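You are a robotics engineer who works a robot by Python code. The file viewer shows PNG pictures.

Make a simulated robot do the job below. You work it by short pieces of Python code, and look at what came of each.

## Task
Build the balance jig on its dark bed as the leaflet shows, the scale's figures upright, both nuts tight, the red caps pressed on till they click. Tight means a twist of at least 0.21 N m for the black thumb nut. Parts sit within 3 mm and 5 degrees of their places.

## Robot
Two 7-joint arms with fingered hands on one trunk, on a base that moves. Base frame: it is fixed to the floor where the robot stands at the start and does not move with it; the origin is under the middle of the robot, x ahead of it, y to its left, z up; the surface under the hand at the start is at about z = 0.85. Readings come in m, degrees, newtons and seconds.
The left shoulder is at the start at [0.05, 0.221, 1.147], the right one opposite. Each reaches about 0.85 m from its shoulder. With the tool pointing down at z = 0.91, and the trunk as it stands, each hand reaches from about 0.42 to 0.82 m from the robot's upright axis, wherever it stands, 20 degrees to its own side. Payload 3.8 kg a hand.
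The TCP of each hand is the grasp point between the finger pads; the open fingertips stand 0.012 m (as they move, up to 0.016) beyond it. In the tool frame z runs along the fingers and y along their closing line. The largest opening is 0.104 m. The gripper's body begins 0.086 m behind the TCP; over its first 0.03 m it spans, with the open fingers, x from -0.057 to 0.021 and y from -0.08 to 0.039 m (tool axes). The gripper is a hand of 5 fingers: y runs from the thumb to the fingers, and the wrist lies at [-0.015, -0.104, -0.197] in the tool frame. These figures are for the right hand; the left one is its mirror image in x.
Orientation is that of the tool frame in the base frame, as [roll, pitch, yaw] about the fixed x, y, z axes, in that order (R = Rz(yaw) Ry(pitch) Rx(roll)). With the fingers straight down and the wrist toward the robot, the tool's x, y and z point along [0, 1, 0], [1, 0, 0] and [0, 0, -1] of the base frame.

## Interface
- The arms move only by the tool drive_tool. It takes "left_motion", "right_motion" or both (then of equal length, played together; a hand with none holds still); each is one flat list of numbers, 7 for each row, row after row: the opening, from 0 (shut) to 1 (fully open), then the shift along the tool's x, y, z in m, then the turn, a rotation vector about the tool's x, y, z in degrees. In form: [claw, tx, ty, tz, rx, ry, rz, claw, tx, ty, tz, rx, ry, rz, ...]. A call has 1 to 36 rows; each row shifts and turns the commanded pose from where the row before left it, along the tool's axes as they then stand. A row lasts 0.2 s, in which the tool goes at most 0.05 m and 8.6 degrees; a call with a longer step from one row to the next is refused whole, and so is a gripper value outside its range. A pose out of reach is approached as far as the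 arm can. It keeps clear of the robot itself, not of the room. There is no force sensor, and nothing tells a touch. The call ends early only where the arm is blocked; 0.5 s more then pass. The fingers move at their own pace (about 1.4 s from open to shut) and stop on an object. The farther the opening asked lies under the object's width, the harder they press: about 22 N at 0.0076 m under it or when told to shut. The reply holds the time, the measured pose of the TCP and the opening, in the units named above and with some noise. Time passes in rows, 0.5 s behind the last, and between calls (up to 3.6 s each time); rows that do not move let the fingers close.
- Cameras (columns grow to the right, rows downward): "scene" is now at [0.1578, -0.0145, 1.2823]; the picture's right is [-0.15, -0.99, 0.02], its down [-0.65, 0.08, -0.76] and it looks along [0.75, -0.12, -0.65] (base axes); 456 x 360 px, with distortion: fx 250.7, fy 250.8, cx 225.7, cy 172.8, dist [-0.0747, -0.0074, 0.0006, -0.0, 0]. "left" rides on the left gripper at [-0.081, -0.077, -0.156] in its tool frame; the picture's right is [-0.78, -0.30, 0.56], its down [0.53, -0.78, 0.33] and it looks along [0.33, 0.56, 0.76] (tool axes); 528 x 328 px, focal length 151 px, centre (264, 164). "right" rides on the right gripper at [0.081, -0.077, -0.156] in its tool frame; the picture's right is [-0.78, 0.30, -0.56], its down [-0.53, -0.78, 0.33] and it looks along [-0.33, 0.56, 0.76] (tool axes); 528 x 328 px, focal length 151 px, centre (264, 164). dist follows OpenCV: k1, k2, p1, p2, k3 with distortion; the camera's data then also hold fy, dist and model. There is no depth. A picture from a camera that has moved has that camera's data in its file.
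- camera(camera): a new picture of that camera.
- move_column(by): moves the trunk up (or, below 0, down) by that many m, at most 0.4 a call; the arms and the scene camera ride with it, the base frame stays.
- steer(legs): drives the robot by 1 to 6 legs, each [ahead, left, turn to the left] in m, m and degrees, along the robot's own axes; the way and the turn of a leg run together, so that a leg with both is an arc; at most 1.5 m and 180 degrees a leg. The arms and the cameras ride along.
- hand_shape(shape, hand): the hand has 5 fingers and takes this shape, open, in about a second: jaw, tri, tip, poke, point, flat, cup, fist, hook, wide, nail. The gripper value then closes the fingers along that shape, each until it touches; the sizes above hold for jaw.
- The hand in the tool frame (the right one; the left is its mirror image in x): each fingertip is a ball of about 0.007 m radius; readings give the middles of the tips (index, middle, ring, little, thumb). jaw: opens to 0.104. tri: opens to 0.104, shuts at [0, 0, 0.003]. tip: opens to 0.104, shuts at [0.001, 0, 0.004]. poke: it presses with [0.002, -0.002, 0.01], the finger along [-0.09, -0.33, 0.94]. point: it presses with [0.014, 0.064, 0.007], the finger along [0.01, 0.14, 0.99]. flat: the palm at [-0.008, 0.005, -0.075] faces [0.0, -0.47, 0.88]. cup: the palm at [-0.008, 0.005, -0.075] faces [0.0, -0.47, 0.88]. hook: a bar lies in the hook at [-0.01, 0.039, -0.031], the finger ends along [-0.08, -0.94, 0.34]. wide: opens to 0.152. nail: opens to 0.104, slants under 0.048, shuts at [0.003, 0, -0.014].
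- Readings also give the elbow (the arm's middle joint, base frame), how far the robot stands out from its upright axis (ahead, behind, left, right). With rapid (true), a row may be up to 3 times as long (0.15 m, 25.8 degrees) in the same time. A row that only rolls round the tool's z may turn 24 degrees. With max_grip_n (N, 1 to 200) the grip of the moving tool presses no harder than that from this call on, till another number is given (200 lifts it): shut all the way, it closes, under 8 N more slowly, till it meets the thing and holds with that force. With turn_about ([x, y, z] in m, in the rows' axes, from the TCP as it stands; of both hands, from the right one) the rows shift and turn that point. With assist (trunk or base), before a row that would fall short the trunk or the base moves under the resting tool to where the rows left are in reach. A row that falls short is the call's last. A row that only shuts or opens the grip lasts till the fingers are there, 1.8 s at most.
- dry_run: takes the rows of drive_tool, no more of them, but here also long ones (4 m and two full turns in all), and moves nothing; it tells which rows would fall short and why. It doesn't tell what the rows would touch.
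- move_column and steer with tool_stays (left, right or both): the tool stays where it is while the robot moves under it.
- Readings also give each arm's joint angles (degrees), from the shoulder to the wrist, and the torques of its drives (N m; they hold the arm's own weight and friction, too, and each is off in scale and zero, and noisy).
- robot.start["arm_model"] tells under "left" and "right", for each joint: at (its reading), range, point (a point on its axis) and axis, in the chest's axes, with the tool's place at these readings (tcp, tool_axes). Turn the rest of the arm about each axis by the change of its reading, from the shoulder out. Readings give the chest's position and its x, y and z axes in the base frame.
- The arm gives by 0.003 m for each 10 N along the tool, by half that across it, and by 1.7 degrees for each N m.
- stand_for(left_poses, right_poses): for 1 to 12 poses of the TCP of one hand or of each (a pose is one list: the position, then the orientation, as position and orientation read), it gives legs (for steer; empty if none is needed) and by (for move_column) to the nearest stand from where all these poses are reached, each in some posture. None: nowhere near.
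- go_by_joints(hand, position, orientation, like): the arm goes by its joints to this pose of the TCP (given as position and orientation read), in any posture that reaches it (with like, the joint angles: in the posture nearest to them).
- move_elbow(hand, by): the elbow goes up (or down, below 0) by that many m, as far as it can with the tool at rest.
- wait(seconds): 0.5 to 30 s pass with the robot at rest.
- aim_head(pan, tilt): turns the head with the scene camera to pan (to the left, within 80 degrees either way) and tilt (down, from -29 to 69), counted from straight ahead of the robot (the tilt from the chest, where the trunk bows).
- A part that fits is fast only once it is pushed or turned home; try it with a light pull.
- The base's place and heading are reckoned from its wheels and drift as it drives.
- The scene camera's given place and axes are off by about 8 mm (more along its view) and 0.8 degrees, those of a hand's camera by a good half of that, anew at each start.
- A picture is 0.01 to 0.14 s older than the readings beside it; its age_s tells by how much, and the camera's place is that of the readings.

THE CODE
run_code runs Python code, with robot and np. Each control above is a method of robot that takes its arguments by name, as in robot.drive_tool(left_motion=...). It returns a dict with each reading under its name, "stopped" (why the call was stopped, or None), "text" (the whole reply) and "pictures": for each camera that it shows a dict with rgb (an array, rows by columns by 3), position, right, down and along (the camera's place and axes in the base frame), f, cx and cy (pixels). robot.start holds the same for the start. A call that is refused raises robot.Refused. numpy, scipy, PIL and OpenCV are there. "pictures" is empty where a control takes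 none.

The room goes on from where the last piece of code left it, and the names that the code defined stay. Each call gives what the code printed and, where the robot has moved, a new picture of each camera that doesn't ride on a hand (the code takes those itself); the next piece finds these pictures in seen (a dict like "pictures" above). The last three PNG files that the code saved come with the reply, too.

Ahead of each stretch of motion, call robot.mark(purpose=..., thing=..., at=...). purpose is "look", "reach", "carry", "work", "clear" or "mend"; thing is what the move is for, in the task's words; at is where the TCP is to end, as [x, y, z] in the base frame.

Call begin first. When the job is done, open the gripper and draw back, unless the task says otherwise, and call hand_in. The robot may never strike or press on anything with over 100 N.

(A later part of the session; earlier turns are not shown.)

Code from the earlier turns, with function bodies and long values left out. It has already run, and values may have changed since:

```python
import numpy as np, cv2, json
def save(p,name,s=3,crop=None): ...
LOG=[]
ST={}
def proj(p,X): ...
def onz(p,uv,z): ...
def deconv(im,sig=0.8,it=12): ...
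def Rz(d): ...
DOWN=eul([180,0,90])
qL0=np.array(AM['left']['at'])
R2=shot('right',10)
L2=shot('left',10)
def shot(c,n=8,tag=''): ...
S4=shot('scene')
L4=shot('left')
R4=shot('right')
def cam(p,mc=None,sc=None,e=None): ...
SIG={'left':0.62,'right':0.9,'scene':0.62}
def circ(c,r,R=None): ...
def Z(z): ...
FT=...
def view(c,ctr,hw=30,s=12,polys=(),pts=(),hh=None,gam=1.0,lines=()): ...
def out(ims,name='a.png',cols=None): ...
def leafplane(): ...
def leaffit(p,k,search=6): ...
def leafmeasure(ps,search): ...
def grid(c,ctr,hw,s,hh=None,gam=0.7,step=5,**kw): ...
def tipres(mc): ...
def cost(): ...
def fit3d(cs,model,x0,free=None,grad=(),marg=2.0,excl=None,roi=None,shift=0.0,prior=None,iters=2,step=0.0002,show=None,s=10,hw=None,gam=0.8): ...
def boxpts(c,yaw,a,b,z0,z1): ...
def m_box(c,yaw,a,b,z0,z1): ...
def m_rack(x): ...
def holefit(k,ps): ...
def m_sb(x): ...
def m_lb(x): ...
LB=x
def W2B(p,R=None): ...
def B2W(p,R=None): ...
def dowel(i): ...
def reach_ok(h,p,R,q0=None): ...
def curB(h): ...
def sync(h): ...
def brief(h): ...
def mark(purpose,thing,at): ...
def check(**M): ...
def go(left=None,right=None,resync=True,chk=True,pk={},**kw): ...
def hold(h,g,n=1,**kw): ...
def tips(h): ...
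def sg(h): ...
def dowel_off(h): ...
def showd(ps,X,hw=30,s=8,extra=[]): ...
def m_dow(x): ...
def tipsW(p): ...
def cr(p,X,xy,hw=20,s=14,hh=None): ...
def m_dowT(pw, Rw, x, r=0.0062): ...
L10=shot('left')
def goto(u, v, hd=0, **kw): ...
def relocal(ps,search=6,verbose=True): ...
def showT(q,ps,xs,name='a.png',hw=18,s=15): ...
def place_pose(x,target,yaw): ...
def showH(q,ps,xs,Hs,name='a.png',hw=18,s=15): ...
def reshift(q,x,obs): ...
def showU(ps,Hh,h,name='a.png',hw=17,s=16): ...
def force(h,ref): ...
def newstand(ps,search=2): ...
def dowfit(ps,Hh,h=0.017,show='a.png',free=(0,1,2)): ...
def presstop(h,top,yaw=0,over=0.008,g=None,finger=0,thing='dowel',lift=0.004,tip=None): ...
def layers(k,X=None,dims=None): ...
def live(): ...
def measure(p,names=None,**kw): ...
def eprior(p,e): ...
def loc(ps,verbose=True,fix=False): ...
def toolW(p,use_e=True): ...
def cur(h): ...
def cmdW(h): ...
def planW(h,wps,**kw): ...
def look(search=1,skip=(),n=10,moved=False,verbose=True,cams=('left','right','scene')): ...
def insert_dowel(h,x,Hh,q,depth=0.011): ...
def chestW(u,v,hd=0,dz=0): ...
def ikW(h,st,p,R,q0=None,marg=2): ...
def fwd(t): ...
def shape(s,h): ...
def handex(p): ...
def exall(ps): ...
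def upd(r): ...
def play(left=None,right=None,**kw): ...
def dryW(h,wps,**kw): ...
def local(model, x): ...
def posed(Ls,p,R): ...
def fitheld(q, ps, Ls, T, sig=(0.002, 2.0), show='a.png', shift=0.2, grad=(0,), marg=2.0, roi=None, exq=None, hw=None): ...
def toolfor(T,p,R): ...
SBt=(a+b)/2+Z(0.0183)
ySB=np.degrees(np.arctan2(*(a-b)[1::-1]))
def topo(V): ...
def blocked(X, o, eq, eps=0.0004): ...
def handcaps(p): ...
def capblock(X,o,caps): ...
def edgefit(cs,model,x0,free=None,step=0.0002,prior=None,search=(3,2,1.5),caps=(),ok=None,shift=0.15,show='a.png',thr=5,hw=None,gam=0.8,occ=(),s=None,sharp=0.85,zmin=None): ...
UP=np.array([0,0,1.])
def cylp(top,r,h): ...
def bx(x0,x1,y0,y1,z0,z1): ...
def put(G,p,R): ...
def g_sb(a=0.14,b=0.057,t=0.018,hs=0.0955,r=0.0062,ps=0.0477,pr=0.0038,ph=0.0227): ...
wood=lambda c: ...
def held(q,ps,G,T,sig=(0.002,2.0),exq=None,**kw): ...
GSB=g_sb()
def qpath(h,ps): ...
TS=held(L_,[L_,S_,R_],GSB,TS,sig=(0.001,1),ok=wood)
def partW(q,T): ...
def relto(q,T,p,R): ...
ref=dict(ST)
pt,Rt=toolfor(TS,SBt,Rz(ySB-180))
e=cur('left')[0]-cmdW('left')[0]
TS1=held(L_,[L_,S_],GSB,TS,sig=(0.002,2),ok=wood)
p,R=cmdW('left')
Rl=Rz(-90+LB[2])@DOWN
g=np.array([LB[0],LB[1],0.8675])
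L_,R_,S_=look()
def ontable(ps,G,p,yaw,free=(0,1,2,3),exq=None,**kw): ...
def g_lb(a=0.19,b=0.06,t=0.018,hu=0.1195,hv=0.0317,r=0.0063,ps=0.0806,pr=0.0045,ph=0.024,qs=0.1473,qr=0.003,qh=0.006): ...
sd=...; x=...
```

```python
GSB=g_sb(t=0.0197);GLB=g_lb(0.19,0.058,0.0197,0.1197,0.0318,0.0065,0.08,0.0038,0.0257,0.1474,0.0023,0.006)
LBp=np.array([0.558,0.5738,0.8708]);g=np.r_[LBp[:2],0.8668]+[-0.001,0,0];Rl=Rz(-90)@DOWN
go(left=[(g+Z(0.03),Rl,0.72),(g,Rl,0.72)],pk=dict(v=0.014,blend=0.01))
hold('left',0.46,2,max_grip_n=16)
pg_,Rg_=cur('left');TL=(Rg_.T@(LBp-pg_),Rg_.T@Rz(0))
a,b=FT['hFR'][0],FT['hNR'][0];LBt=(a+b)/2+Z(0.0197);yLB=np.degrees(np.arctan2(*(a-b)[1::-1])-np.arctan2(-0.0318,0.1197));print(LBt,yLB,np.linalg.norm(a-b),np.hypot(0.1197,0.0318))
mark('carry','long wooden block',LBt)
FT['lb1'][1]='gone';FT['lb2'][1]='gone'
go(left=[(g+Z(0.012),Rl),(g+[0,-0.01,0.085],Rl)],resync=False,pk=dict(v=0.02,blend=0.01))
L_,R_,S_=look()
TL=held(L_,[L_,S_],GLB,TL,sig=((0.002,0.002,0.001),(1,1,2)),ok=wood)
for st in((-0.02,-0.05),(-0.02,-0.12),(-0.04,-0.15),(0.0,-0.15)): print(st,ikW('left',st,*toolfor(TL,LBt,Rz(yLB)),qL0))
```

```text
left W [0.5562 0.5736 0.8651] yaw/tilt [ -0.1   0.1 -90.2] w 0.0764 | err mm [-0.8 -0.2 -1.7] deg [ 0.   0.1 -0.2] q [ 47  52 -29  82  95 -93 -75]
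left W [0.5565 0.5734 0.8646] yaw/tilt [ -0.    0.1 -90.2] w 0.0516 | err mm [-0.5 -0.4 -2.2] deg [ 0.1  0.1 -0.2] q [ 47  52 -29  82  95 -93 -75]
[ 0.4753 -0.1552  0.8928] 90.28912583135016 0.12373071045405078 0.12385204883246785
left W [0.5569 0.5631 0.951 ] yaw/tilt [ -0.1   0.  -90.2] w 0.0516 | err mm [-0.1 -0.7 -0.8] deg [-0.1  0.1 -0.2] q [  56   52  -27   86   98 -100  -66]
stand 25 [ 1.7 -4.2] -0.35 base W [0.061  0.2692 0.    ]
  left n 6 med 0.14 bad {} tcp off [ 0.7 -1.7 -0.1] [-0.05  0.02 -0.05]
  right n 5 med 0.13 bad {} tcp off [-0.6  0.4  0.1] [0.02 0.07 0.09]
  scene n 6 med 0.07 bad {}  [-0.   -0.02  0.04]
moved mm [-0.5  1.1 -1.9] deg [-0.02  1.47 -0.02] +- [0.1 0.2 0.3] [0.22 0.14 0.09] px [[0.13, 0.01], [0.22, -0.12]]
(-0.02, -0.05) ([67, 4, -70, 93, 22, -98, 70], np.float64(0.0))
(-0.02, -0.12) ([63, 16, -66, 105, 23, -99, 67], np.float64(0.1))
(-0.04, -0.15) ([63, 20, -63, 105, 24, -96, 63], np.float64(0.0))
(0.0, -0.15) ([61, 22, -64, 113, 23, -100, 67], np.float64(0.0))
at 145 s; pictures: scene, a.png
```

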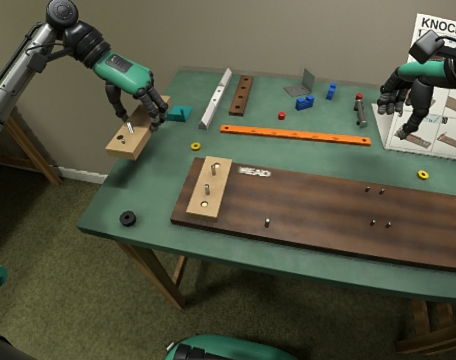

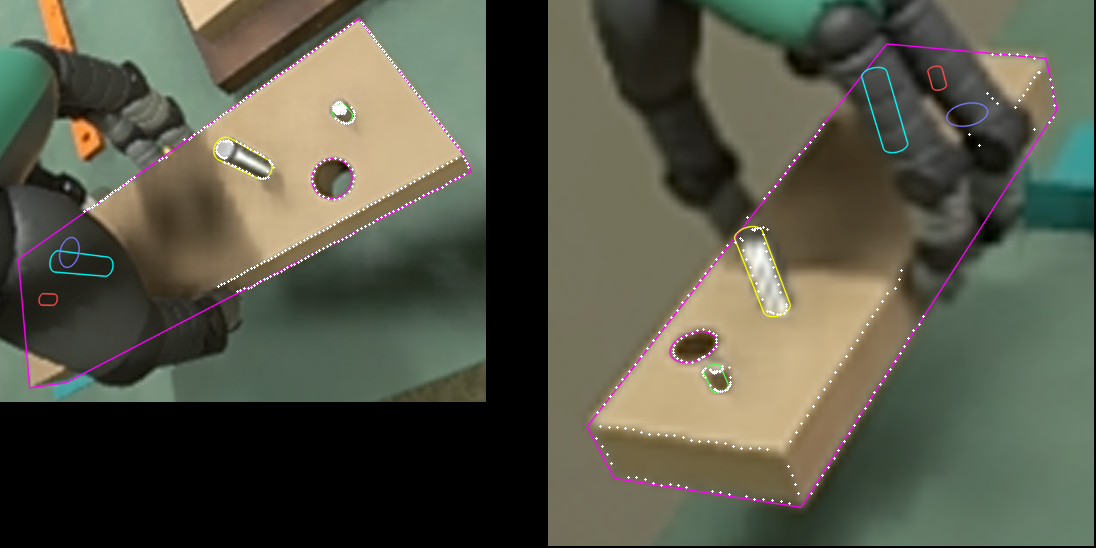

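```python
pp=[p for p in LOG if p['stand']==22 and p['cam']=='left'][0]
print('floor things',onz(cam(pp),[(625/2.5,103/2.5),(665/2.5,148/2.5),(760/2.5,65/2.5)],0))
go(left=[toolfor(TL,(0.555,0.46,0.99),Rz(50)),toolfor(TL,(0.56,0.36,0.98),Rz(yLB))],right=[((0.56,-0.10,1.0),Rz(0)@DOWN)],pk=dict(blend=0.04))
goto(-0.03,-0.07)
upd(robot.aim_head(pan=-5,tilt=38))
L_,R_,S_=look(moved=True)
go(left=[toolfor(TL,LBt+Z(0.055),Rz(yLB)),toolfor(TL,LBt+Z(0.028),Rz(yLB))],pk=dict(v=0.035,blend=0.03))
```

```text
floor things [[ 0.0818 -2.9102  0.    ]
 [ 0.0622 -1.9749  0.    ]
 [-0.6572 -2.2132  0.    ]]
left W [0.5617 0.3588 0.9752] yaw/tilt [ 1.4 -0.   0. ] w 0.052 | err mm [ 0.1 -0.3 -0.5] deg [ 0.  -0.1 -0.1] q [  63   32  -48  119   35 -104   55]
right W [ 0.559  -0.1008  0.9992] yaw/tilt [ 0.2 -0.2  0.1] w 0.0503 | err mm [-1.  -0.8 -0.8] deg [ 0.2 -0.2  0.1] q [  95   88  -79  116 -105   65 -149]
base T [-0.0285 -0.0739  0.    ] hd -20.6 stopped None dt 3.2
stand 26 [-0.8 -2.2] -0.21 base W [-0.0301 -0.0737  0.    ]
  left n 5 med 0.12 bad {} tcp off [0.4 0.3 0.5] [-0.05 -0.05  0.11]
  right n 3 med 0.09 bad {} tcp off [-1.   0.5 -0.2] [0.22 0.13 0.  ]
  scene n 5 med 0.15 bad {'yel2': 0.7}  [-0.03 -0.01  0.  ]
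left W [ 0.4778 -0.1567  0.915 ] yaw/tilt [1.6 0.2 0.3] w 0.0518 | err mm [ 0.9 -0.6 -1.4] deg [0.3 0.1 0.1] q [ 72   8 -69  95  28 -99  70]
at 156 s; pictures: scene
```

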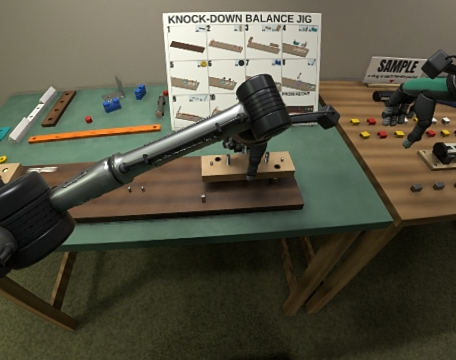

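```python
L_,R_,S_=look(skip=('dFR','dNR'))
TL=held(L_,[L_,S_,R_],GLB,TL,sig=(0.001,1.5),ok=wood);relto(L_,TL,LBt,Rz(yLB))
save(R_,'b.png',2.5)
```

```text
stand 27 [-0.8 -2.1] -0.22 base W [-0.0302 -0.0736  0.    ]
  left n 1 med 0.05 bad {} tcp off [0.2 0.4 0.2] [ 0.04 -0.07  0.07]
  right n 1 med 0.03 bad {} tcp off [-0.4  0.4 -0.2] [0.06 0.06 0.1 ]
  scene n 1 med 0.07 bad {}  [-0.01  0.01 -0.02]
moved mm [-0.3 -0.3 -0.4] deg [-0.31 -0.51  0.25] +- [0.2 0.1 0.3] [0.17 0.16 0.1 ] px [[0.08, -0.01], [-0.12, 0.13], [0.07, -0.08]]
part-target mm [ 0.4 -0.7 25.8] deg [ 0.06 -0.43  0.33]
at 156 s; pictures: a.png, b.png
```

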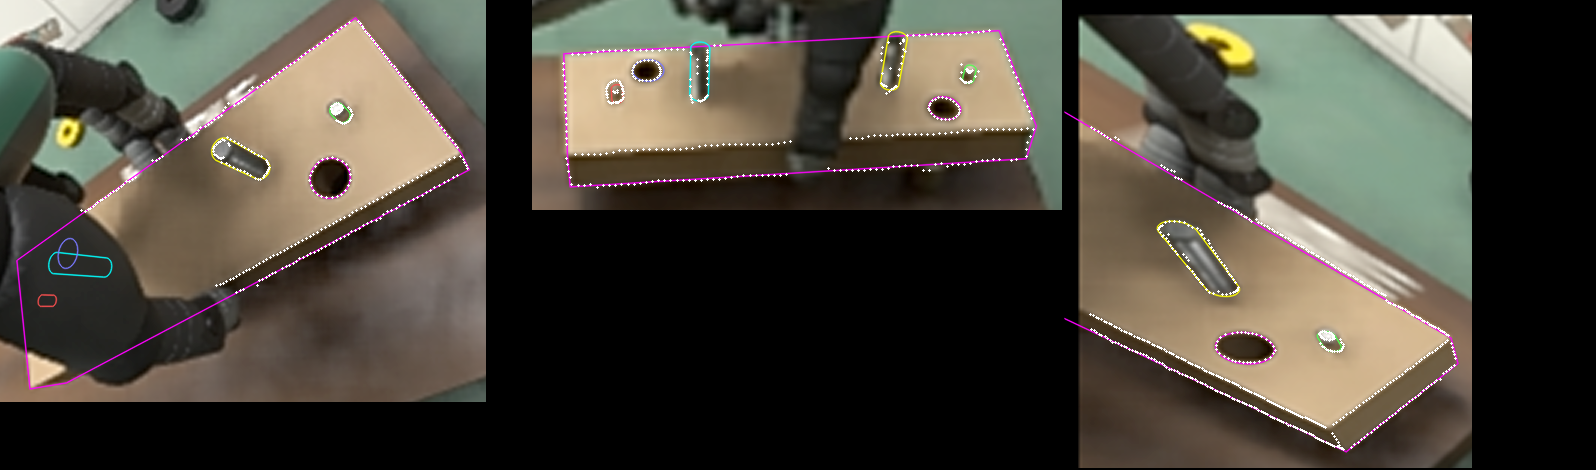

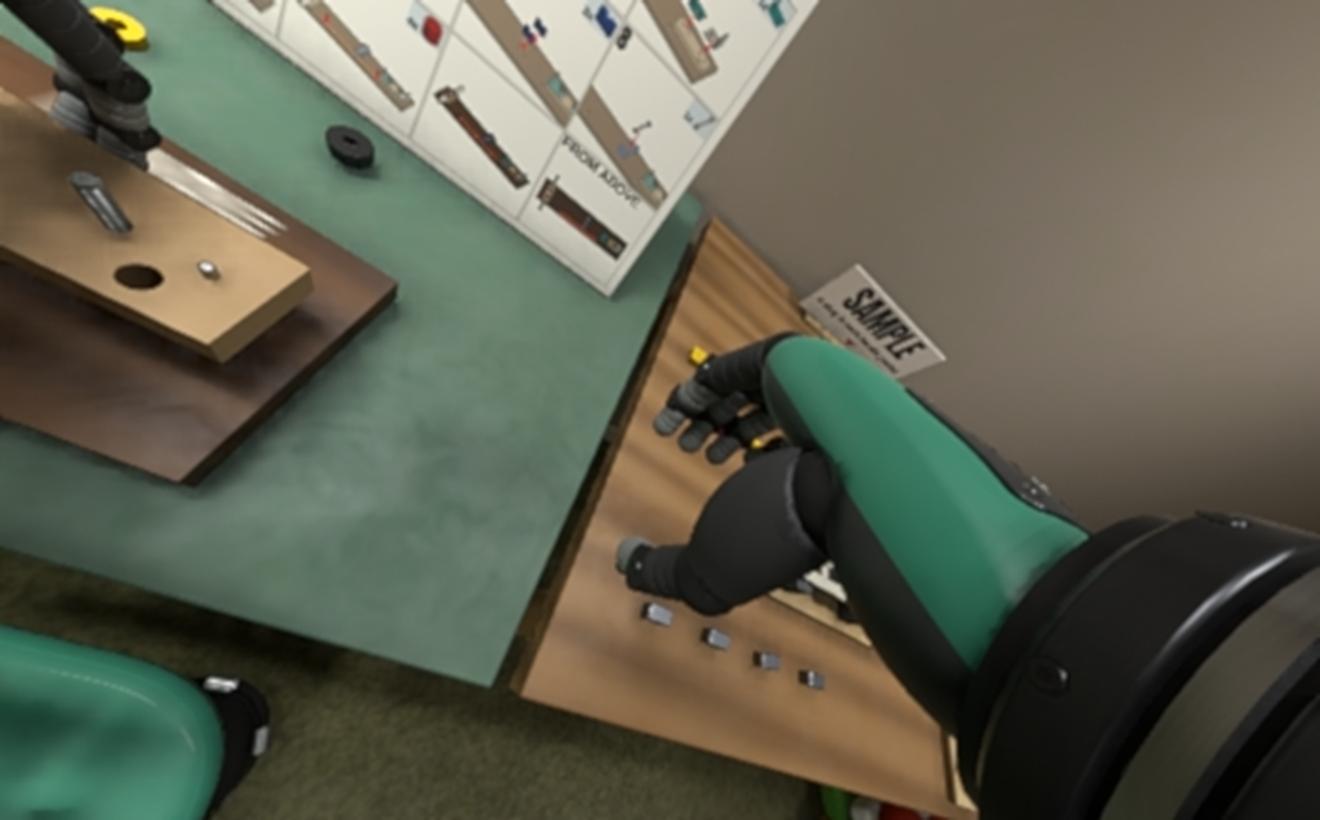

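```python
def lower(h,T,p,R,h1,h2,over=0.002,thing='',v=0.003,lim=0.0022):
    # come down along the line; h1: just over first touch, h2: safely engaged
    ref=dict(ST);pt,Rt=toolfor(T,p,R);mark('work',thing,pt)
    go(**{h:[(pt+Z(h1),Rt),(pt+Z(h2),Rt)]},pk=dict(v=v,blend=0.002));F=force(h,ref)[0];print(F.round(1))
    e=cur(h)[0]-cmdW(h)[0]
    if e[2]<lim and F[2]>-3.5:
        go(**{h:[(pt-Z(over),Rt)]},resync=False,pk=dict(v=v*1.4));print(force(h,ref)[0].round(1));return True
    print('RESISTS');return False
lower('left',TL,LBt,Rz(yLB),0.021,0.011,thing='long wooden block')
L_,R_,S_=look(skip=('dFR','dNR'),verbose=False)
TL1=held(L_,[L_,S_,R_],GLB,TL,sig=(0.002,2),ok=wood);relto(L_,TL1,LBt,Rz(yLB))
```

```text
left W [ 0.4773 -0.156   0.8997] yaw/tilt [ 1.6  0.6 -0.4] w 0.0518 | err mm [ 0.2 -0.1 -0.1] deg [-0.   0.1 -0.3] q [ 71   8 -70  95  27 -97  70]
[ 0.7 -1.6 -0.9]
left W [ 0.4779 -0.1554  0.8884] yaw/tilt [ 1.7  0.6 -0.3] w 0.0522 | err mm [0.8 0.4 1.6] deg [ 0.   0.  -0.2] q [ 70   8 -71  95  26 -96  70]
[-0.   0.5 -0.8]
moved mm [-0.9  0.4  0.8] deg [ 0.19  0.07 -0.16] +- [0.2 0.1 0.3] [0.2  0.2  0.12] px [[-0.02, -0.31], [-0.04, 0.21], [-0.09, 0.14]]
part-target mm [-0.6  0.1  0.2] deg [ 0.17  0.17 -0.47]
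at 159 s; pictures: scene, a.png
```

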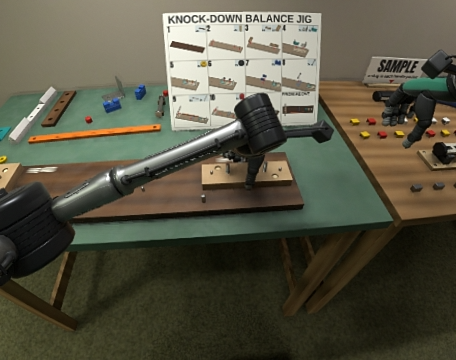

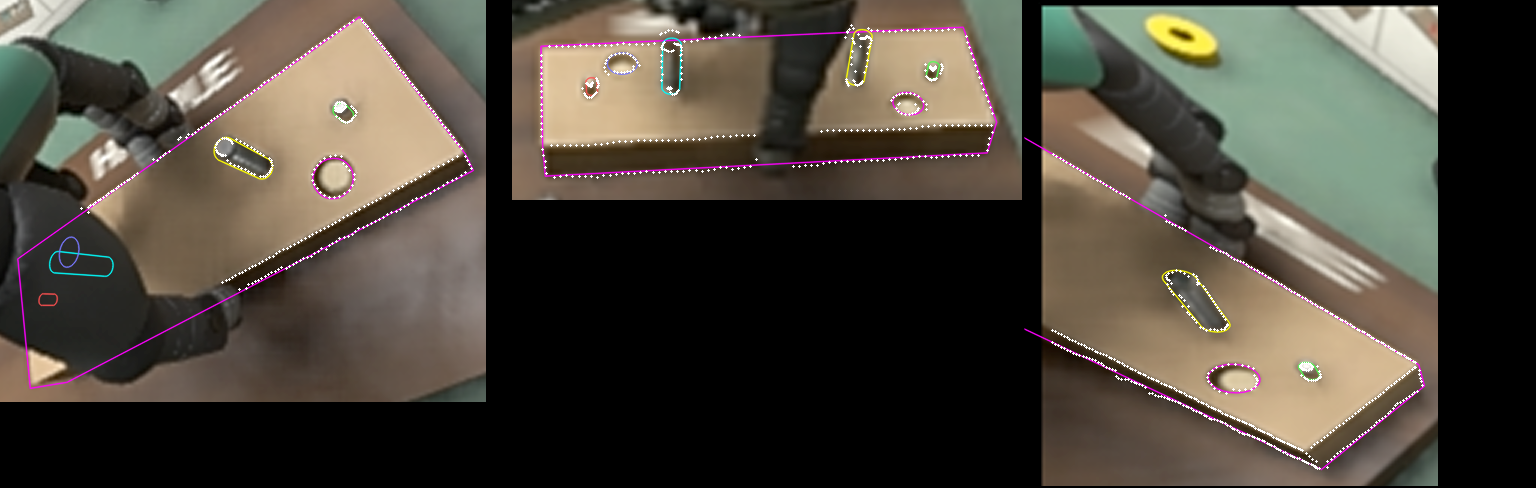

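```python
FT['dFR'][1]='gone';FT['dNR'][1]='gone'
p,R=cmdW('left');mark('clear','long wooden block',(0.5,0.15,1.0))
hold('left',0.74,1,quiet=True)
go(left=[(p+Z(0.06),R,0.74),((0.50,0.15,1.0),DOWN,0.5)],pk=dict(blend=0.04))
L_,R_,S_=look()
LBp,LBy=ontable([R_,S_],GLB,LBt,yLB,ok=wood,show=None)
m,n=leafplane();n*=-np.sign(n[0]);e1=np.cross([0,0,1],n);e1/=np.linalg.norm(e1);e2=np.cross(n,e1)
def leafview(p,a0,a1,b0,b1,res=0.00015,n_=30,dec=10):
    im=np.clip(deconv(p['rgb'],SIG[p['cam']]*0.9,dec),0,255);A,B=np.meshgrid(np.arange(a0,a1,res),np.arange(b1,b0,-res))
    uv=proj(cam(p),FT['lf_9'][0]+A.reshape(-1,1)*e1+B.reshape(-1,1)*e2).astype(np.float32).reshape(*A.shape,2)
    return np.clip(cv2.remap(im,uv[...,0],uv[...,1],cv2.INTER_LANCZOS4),0,255).astype(np.uint8)
print(e1,e2)
Rq=shot('right',30);Rq['e']=R_['e'];Sq=shot('scene',30)
out([leafview(Rq,0.19,0.40,-0.08,0.19,0.00025),leafview(Sq,0.19,0.40,-0.08,0.19,0.00025)],'a.png')
out([view(cam(L10),proj(cam(L10),[0.735,0.55,0.86])[0],36,9,gam=.7),view(cam(R4),proj(cam(R4),[0.735,0.55,0.87])[0],36,9,gam=.7),view(cam(L4),proj(cam(L4),[0.9,0.24,0.87])[0],27,12,gam=.7),view(cam(S4),proj(cam(S4),[0.9,0.24,0.87])[0],27,12,gam=.7)],'b.png',cols=2)
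```

```text
left W [0.4974 0.1501 0.9987] yaw/tilt [-0.4  0.1  0. ] w 0.052 | err mm [-2.6  0.1 -1.3] deg [-0.4  0.1  0. ] q [ 70  59 -49 116  56 -85  47]
stand 29 [-0.6 -2.4] -0.22 base W [-0.0299 -0.0738  0.    ]
  left n 4 med 0.15 bad {} tcp off [ 0.6 -0.2  0.3] [-0.16 -0.02  0.14]
  right n 2 med 0.12 bad {} tcp off [-0.6  0.6 -0.1] [0.17 0.07 0.11]
  scene n 2 med 0.09 bad {}  [-0.01 -0.04 -0.  ]
pos [ 0.4743 -0.1553  0.8937] yaw 89.65 moved mm [-1.  -0.1  0.9] -0.64 +- [0.2 0.2 0.3] px [[0.17, -0.04], [-0.24, 0.03]]
[ 0.0173 -0.9999  0.    ] [0.5104 0.0088 0.8599]
at 163 s; pictures: scene, a.png, b.png
```

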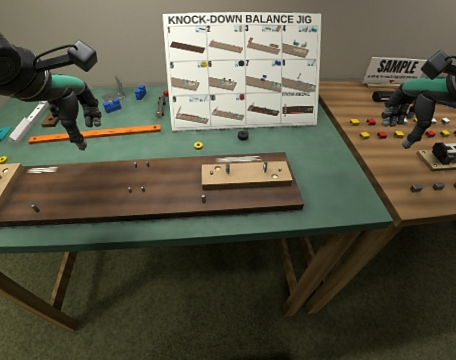

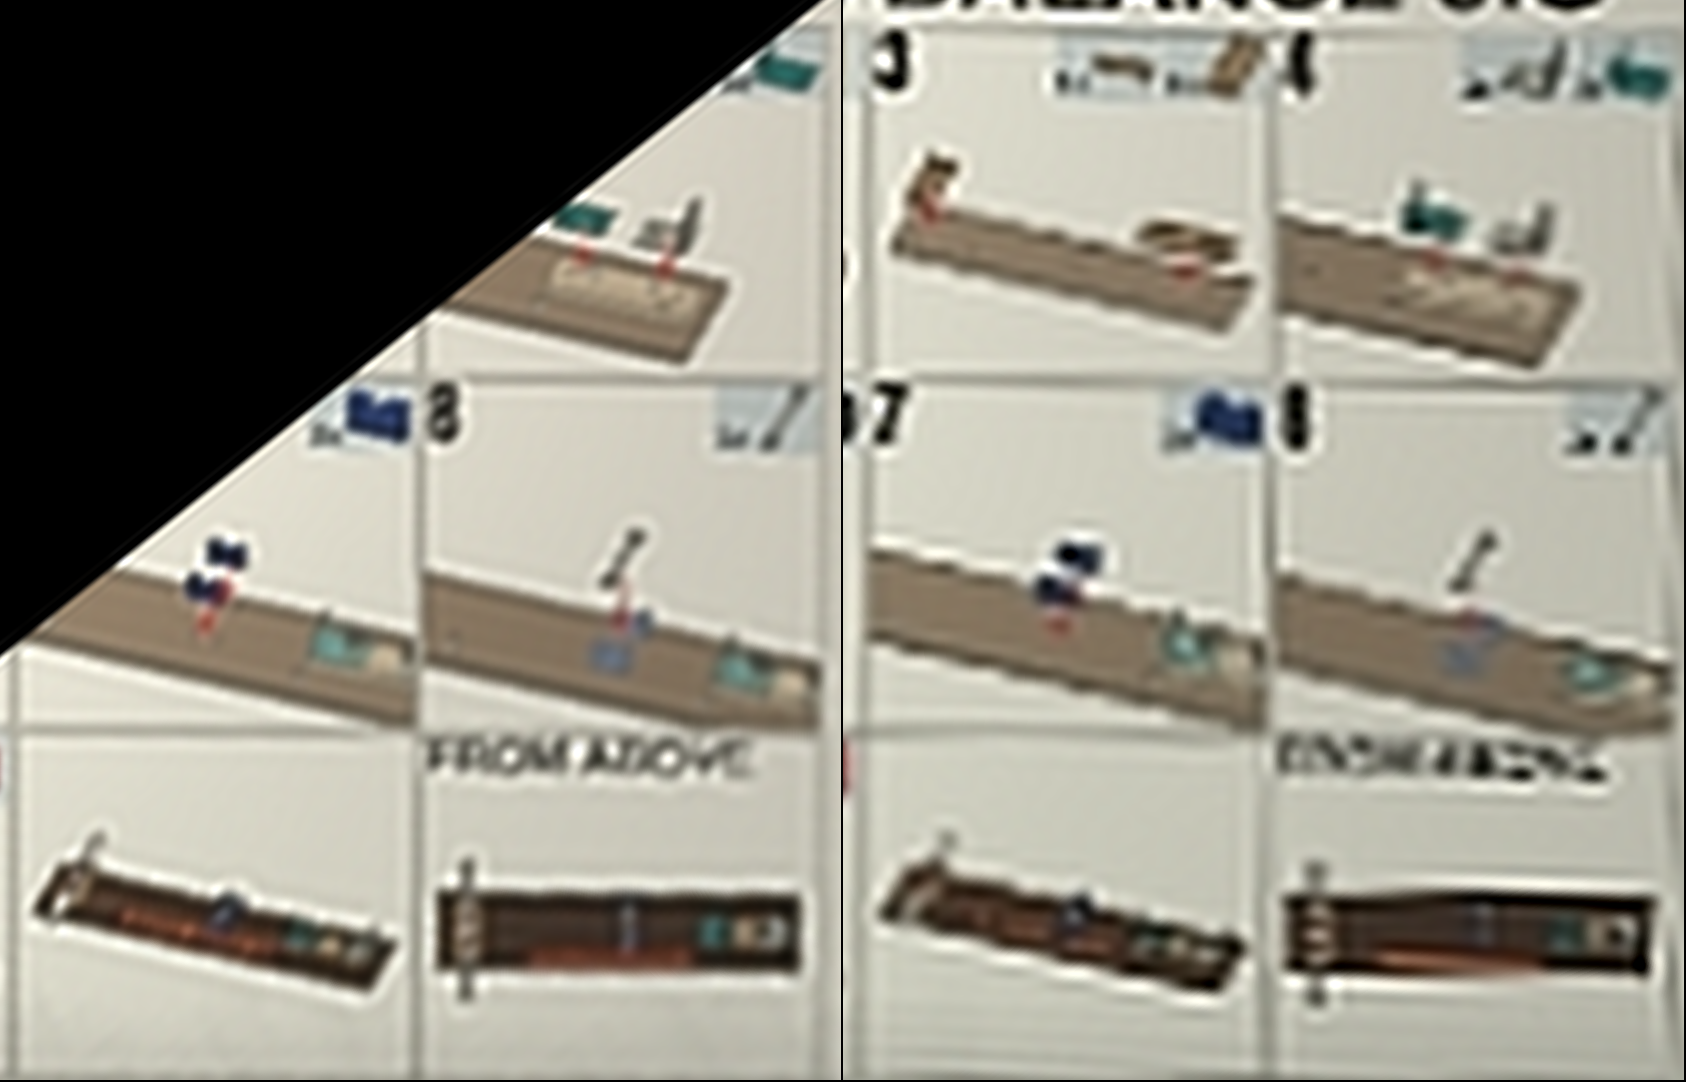

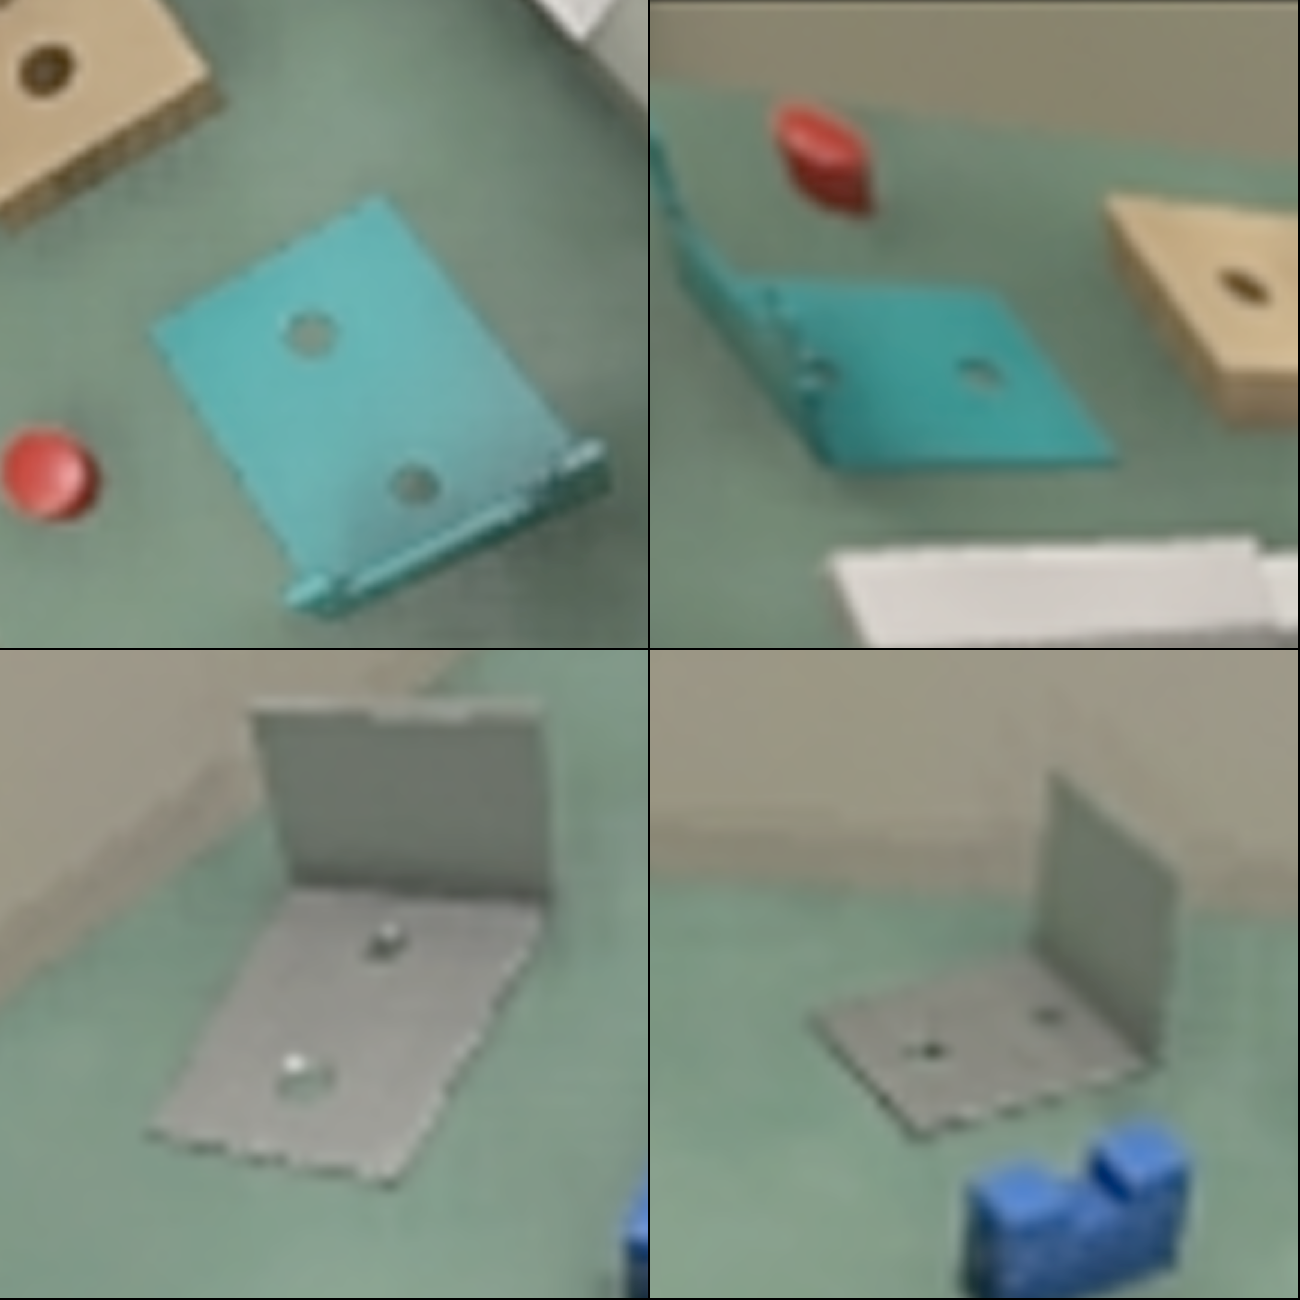

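```python
ZT=0.8515
def crB(p,X,xy,hw,s): return cr(p,X,xy,hw,s)
hb=onz(cam(L10),[crB(L10,[0.735,0.55,0.86],(311,334),36,9),crB(L10,[0.735,0.55,0.86],(414,485),36,9)],ZT+0.002);print(hb,np.linalg.norm(hb[0]-hb[1]))
hg=onz(cam(L4),[crB(L4,[0.9,0.24,0.87],(306,1078-650),27,12),crB(L4,[0.9,0.24,0.87],(386,942-650),27,12)],ZT+0.002);print(hg,np.linalg.norm(hg[0]-hg[1]))
def g_teal(a,b,w,t,h1,h2,pw,hs,r1,r2):
    return [bx(-a,b,-w/2,w/2,0,t),bx(b-t,b,-w/2,w/2,0,h1),bx(b-t,b,-w/2,-w/2+pw,0,h2),bx(b-t,b,w/2-pw,w/2,0,h2)],[(circ([0,0,t],r1),UP),(circ([hs,0,t],r2),UP)]
def g_grey(a,b,w,t,h,hs,r1,r2):
    return [bx(-a,b,-w/2,w/2,0,t),bx(b-t,b,-w/2,w/2,0,h)],[(circ([0,0,t],r1),UP),(circ([hs,0,t],r2),UP)]
ang=lambda d:np.degrees(np.arctan2(d[1],d[0]))
def bystand(k,c): return [p for p in LOG if p['stand']==k and p['cam']==c][-1]
x,sd=edgefit([cam(q) for q in(L10,R4,S4,L2,bystand(14,'scene'),bystand(10,'left'))],lambda x:put(g_teal(*x[4:]),x[:3],Rz(x[3])),[*hb[0,:2],ZT,ang(hb[1]-hb[0]),0.016,0.047,0.05,0.002,0.02,0.04,0.007,0.0337,0.0045,0.0035],step=[2e-4]*3+[.15]+[2e-4]*10,show='a.png',search=(4,3,2,1.5),prior=[(2,ZT,0.0005),(7,0.002,0.0005),(11,0.0337,0.0004)],thr=4)
print(x,(sd*1e3).round(2));TEAL=x
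x,sd=edgefit([cam(q) for q in(L4,R4,S4,L2,bystand(14,'right'),bystand(14,'scene'))],lambda x:put(g_grey(*x[4:]),x[:3],Rz(x[3])),[*hg[0,:2],ZT,ang(hg[1]-hg[0]),0.016,0.047,0.046,0.002,0.05,0.0337,0.0045,0.0035],step=[2e-4]*3+[.15]+[2e-4]*8,show='b.png',search=(4,3,2,1.5),prior=[(2,ZT,0.0005),(7,0.002,0.0005),(9,0.0337,0.0004)],thr=4)
print(x,(sd*1e3).round(2));GREY=x
```

```text
[[0.7366 0.5535 0.8535]
 [0.7027 0.5533 0.8535]] 0.0338624991725119
[[0.894  0.2516 0.8535]
 [0.9116 0.2229 0.8535]] 0.03360331344998682
[   0.7366    0.5544    0.8528 -178.9182    0.018     0.0461    0.053     0.0003    0.0185    0.0339    0.0077    0.0338    0.0048    0.004 ] [  0.3    0.18   0.29 158.98   0.3    0.26   0.19   0.13   0.42   0.58   0.3    0.28   0.2    0.2 ]
[  0.8928   0.2522   0.8522 -57.6761   0.0165   0.0463   0.0539   0.0005   0.0529   0.0337   0.       0.0034] [  0.68   0.72   0.4  339.7    0.84   0.84   0.45   0.18   0.34   0.4    3.56   0.51]
at 163 s; pictures: a.png, b.png
```

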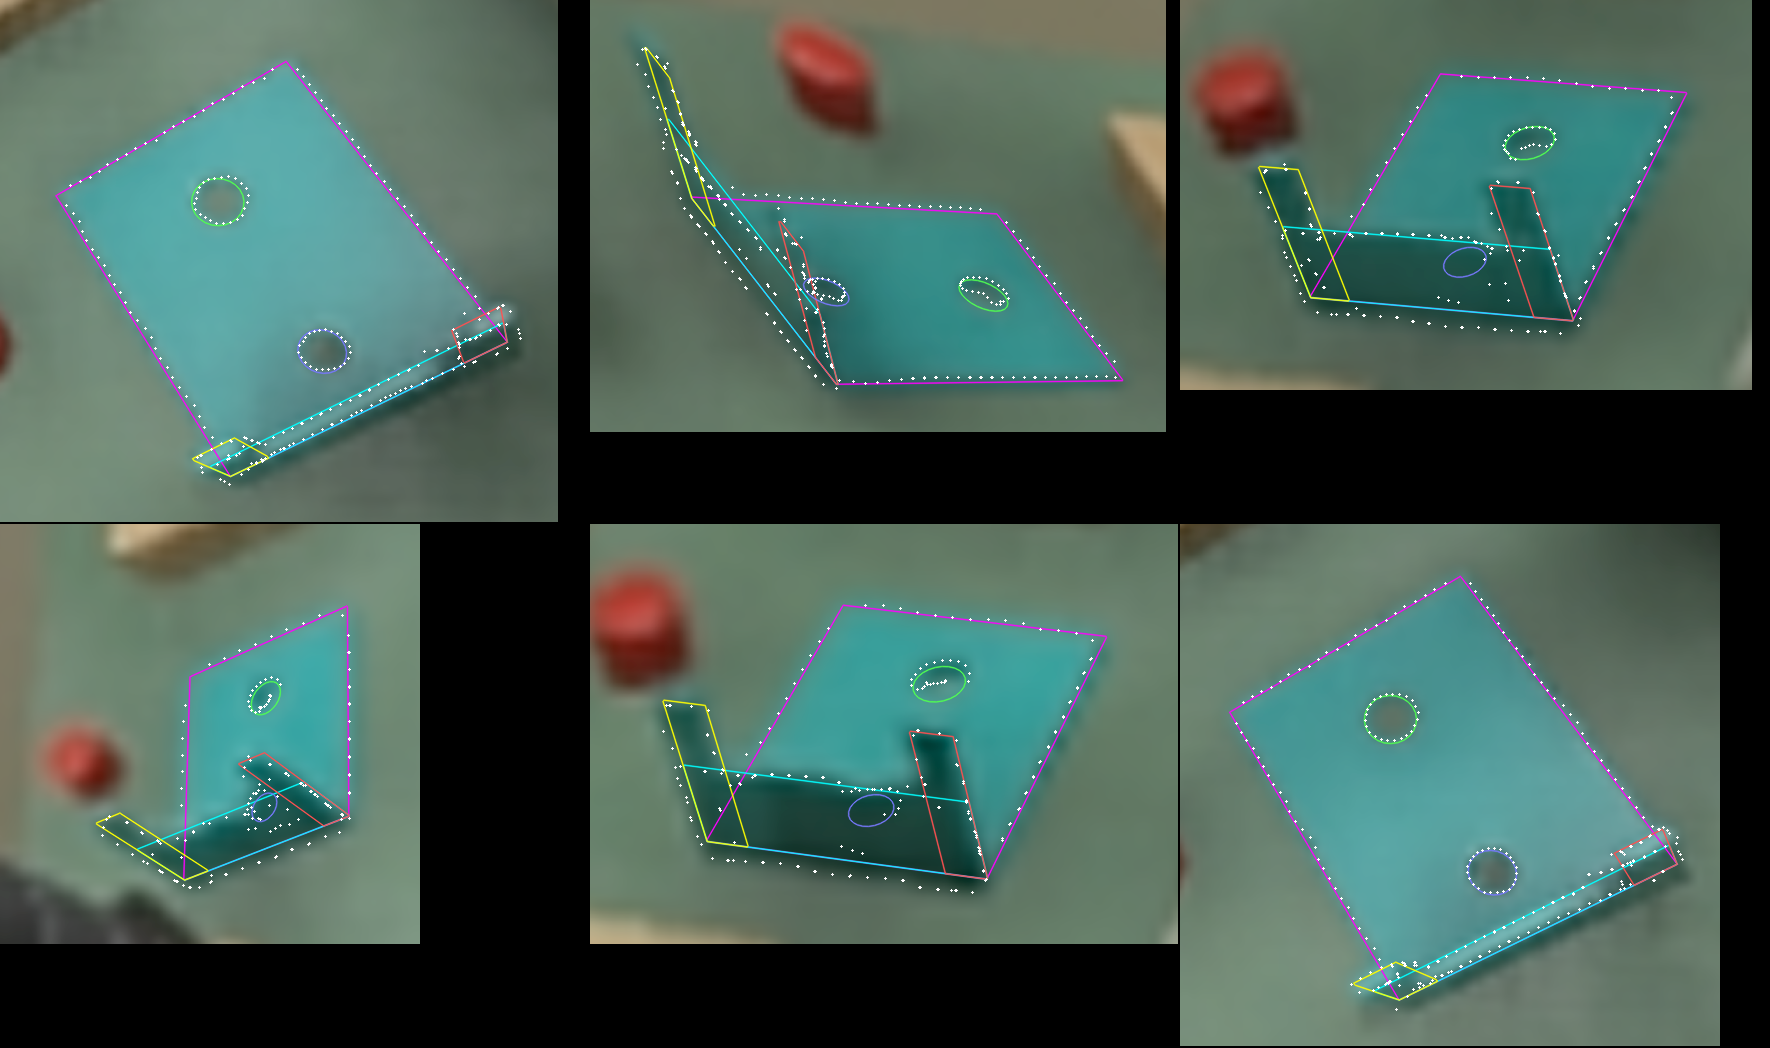

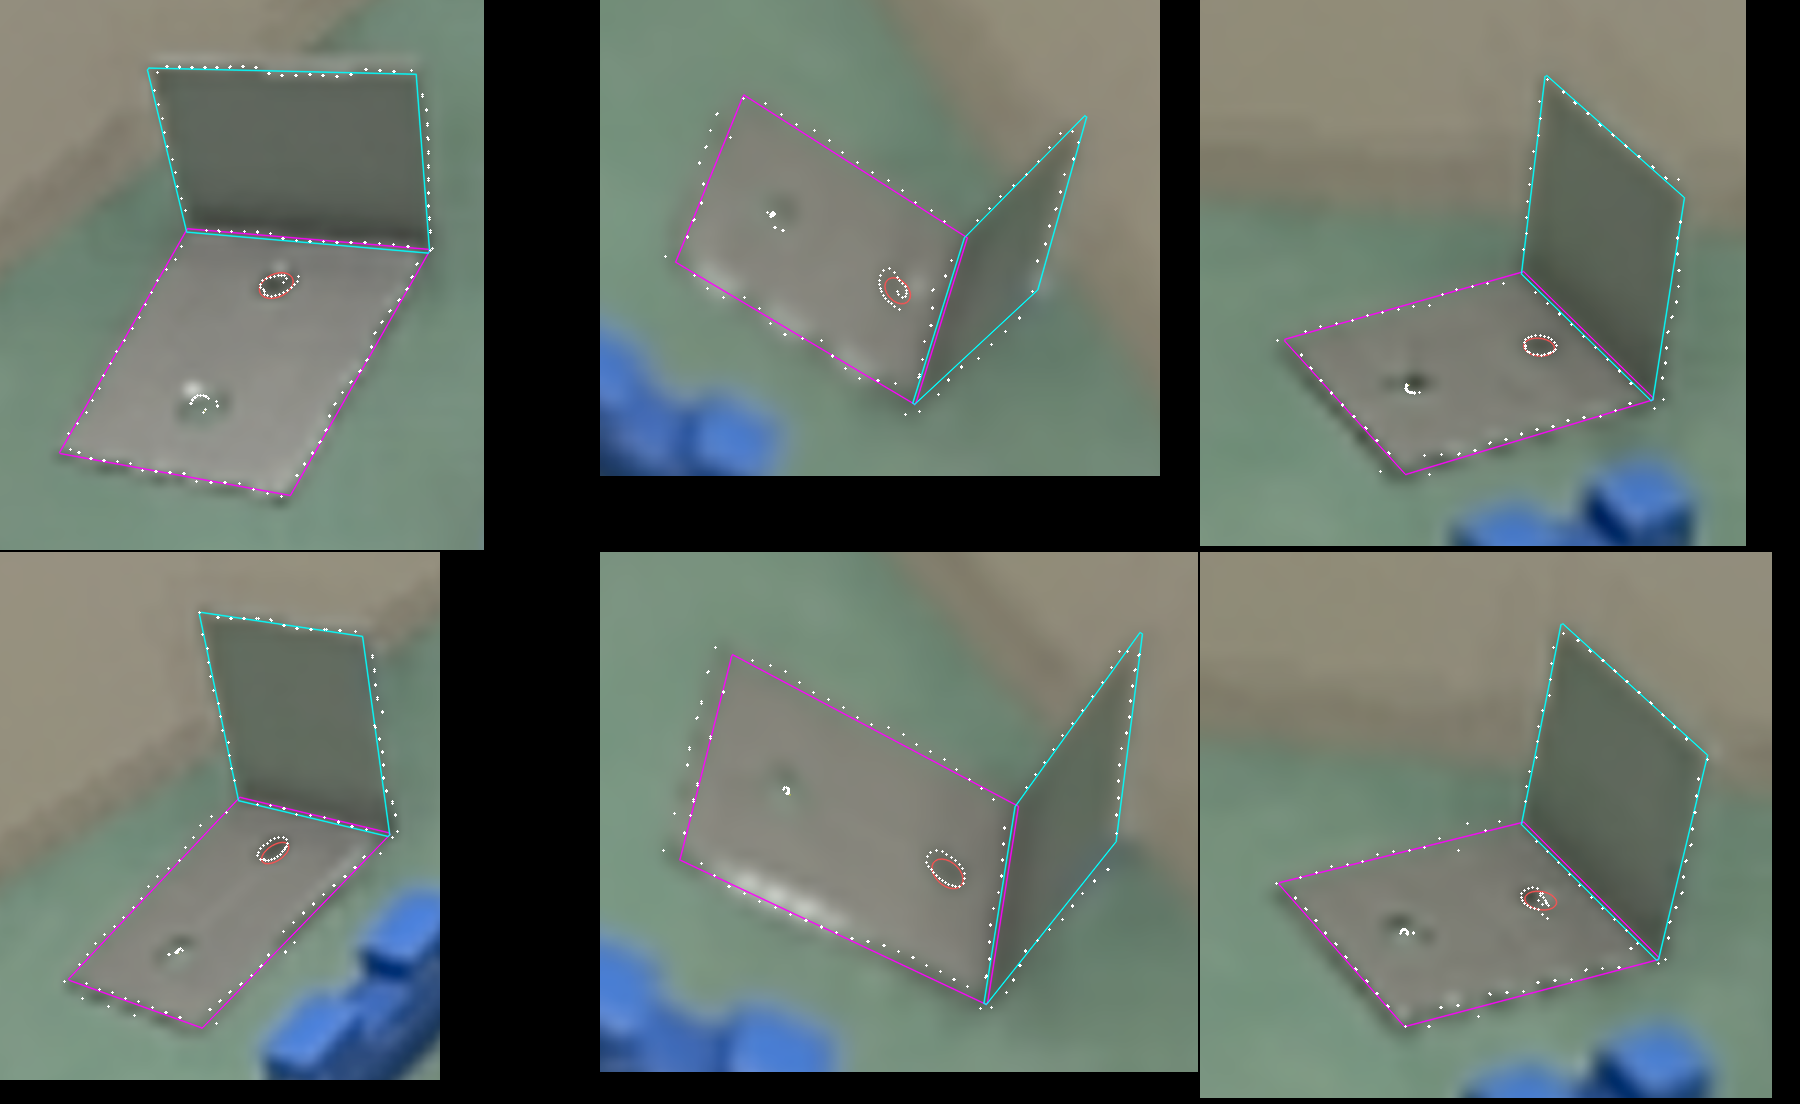

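```python
a=bystand(21,'left');b=bystand(25,'left');c=bystand(22,'left');d=bystand(24,'left')
out([grid(p,(430,100),98,4,hh=100,step=10,gam=0.6) for p in(a,b,c,d)],cols=2)
```

```text
at 163 s; pictures: a.png
```

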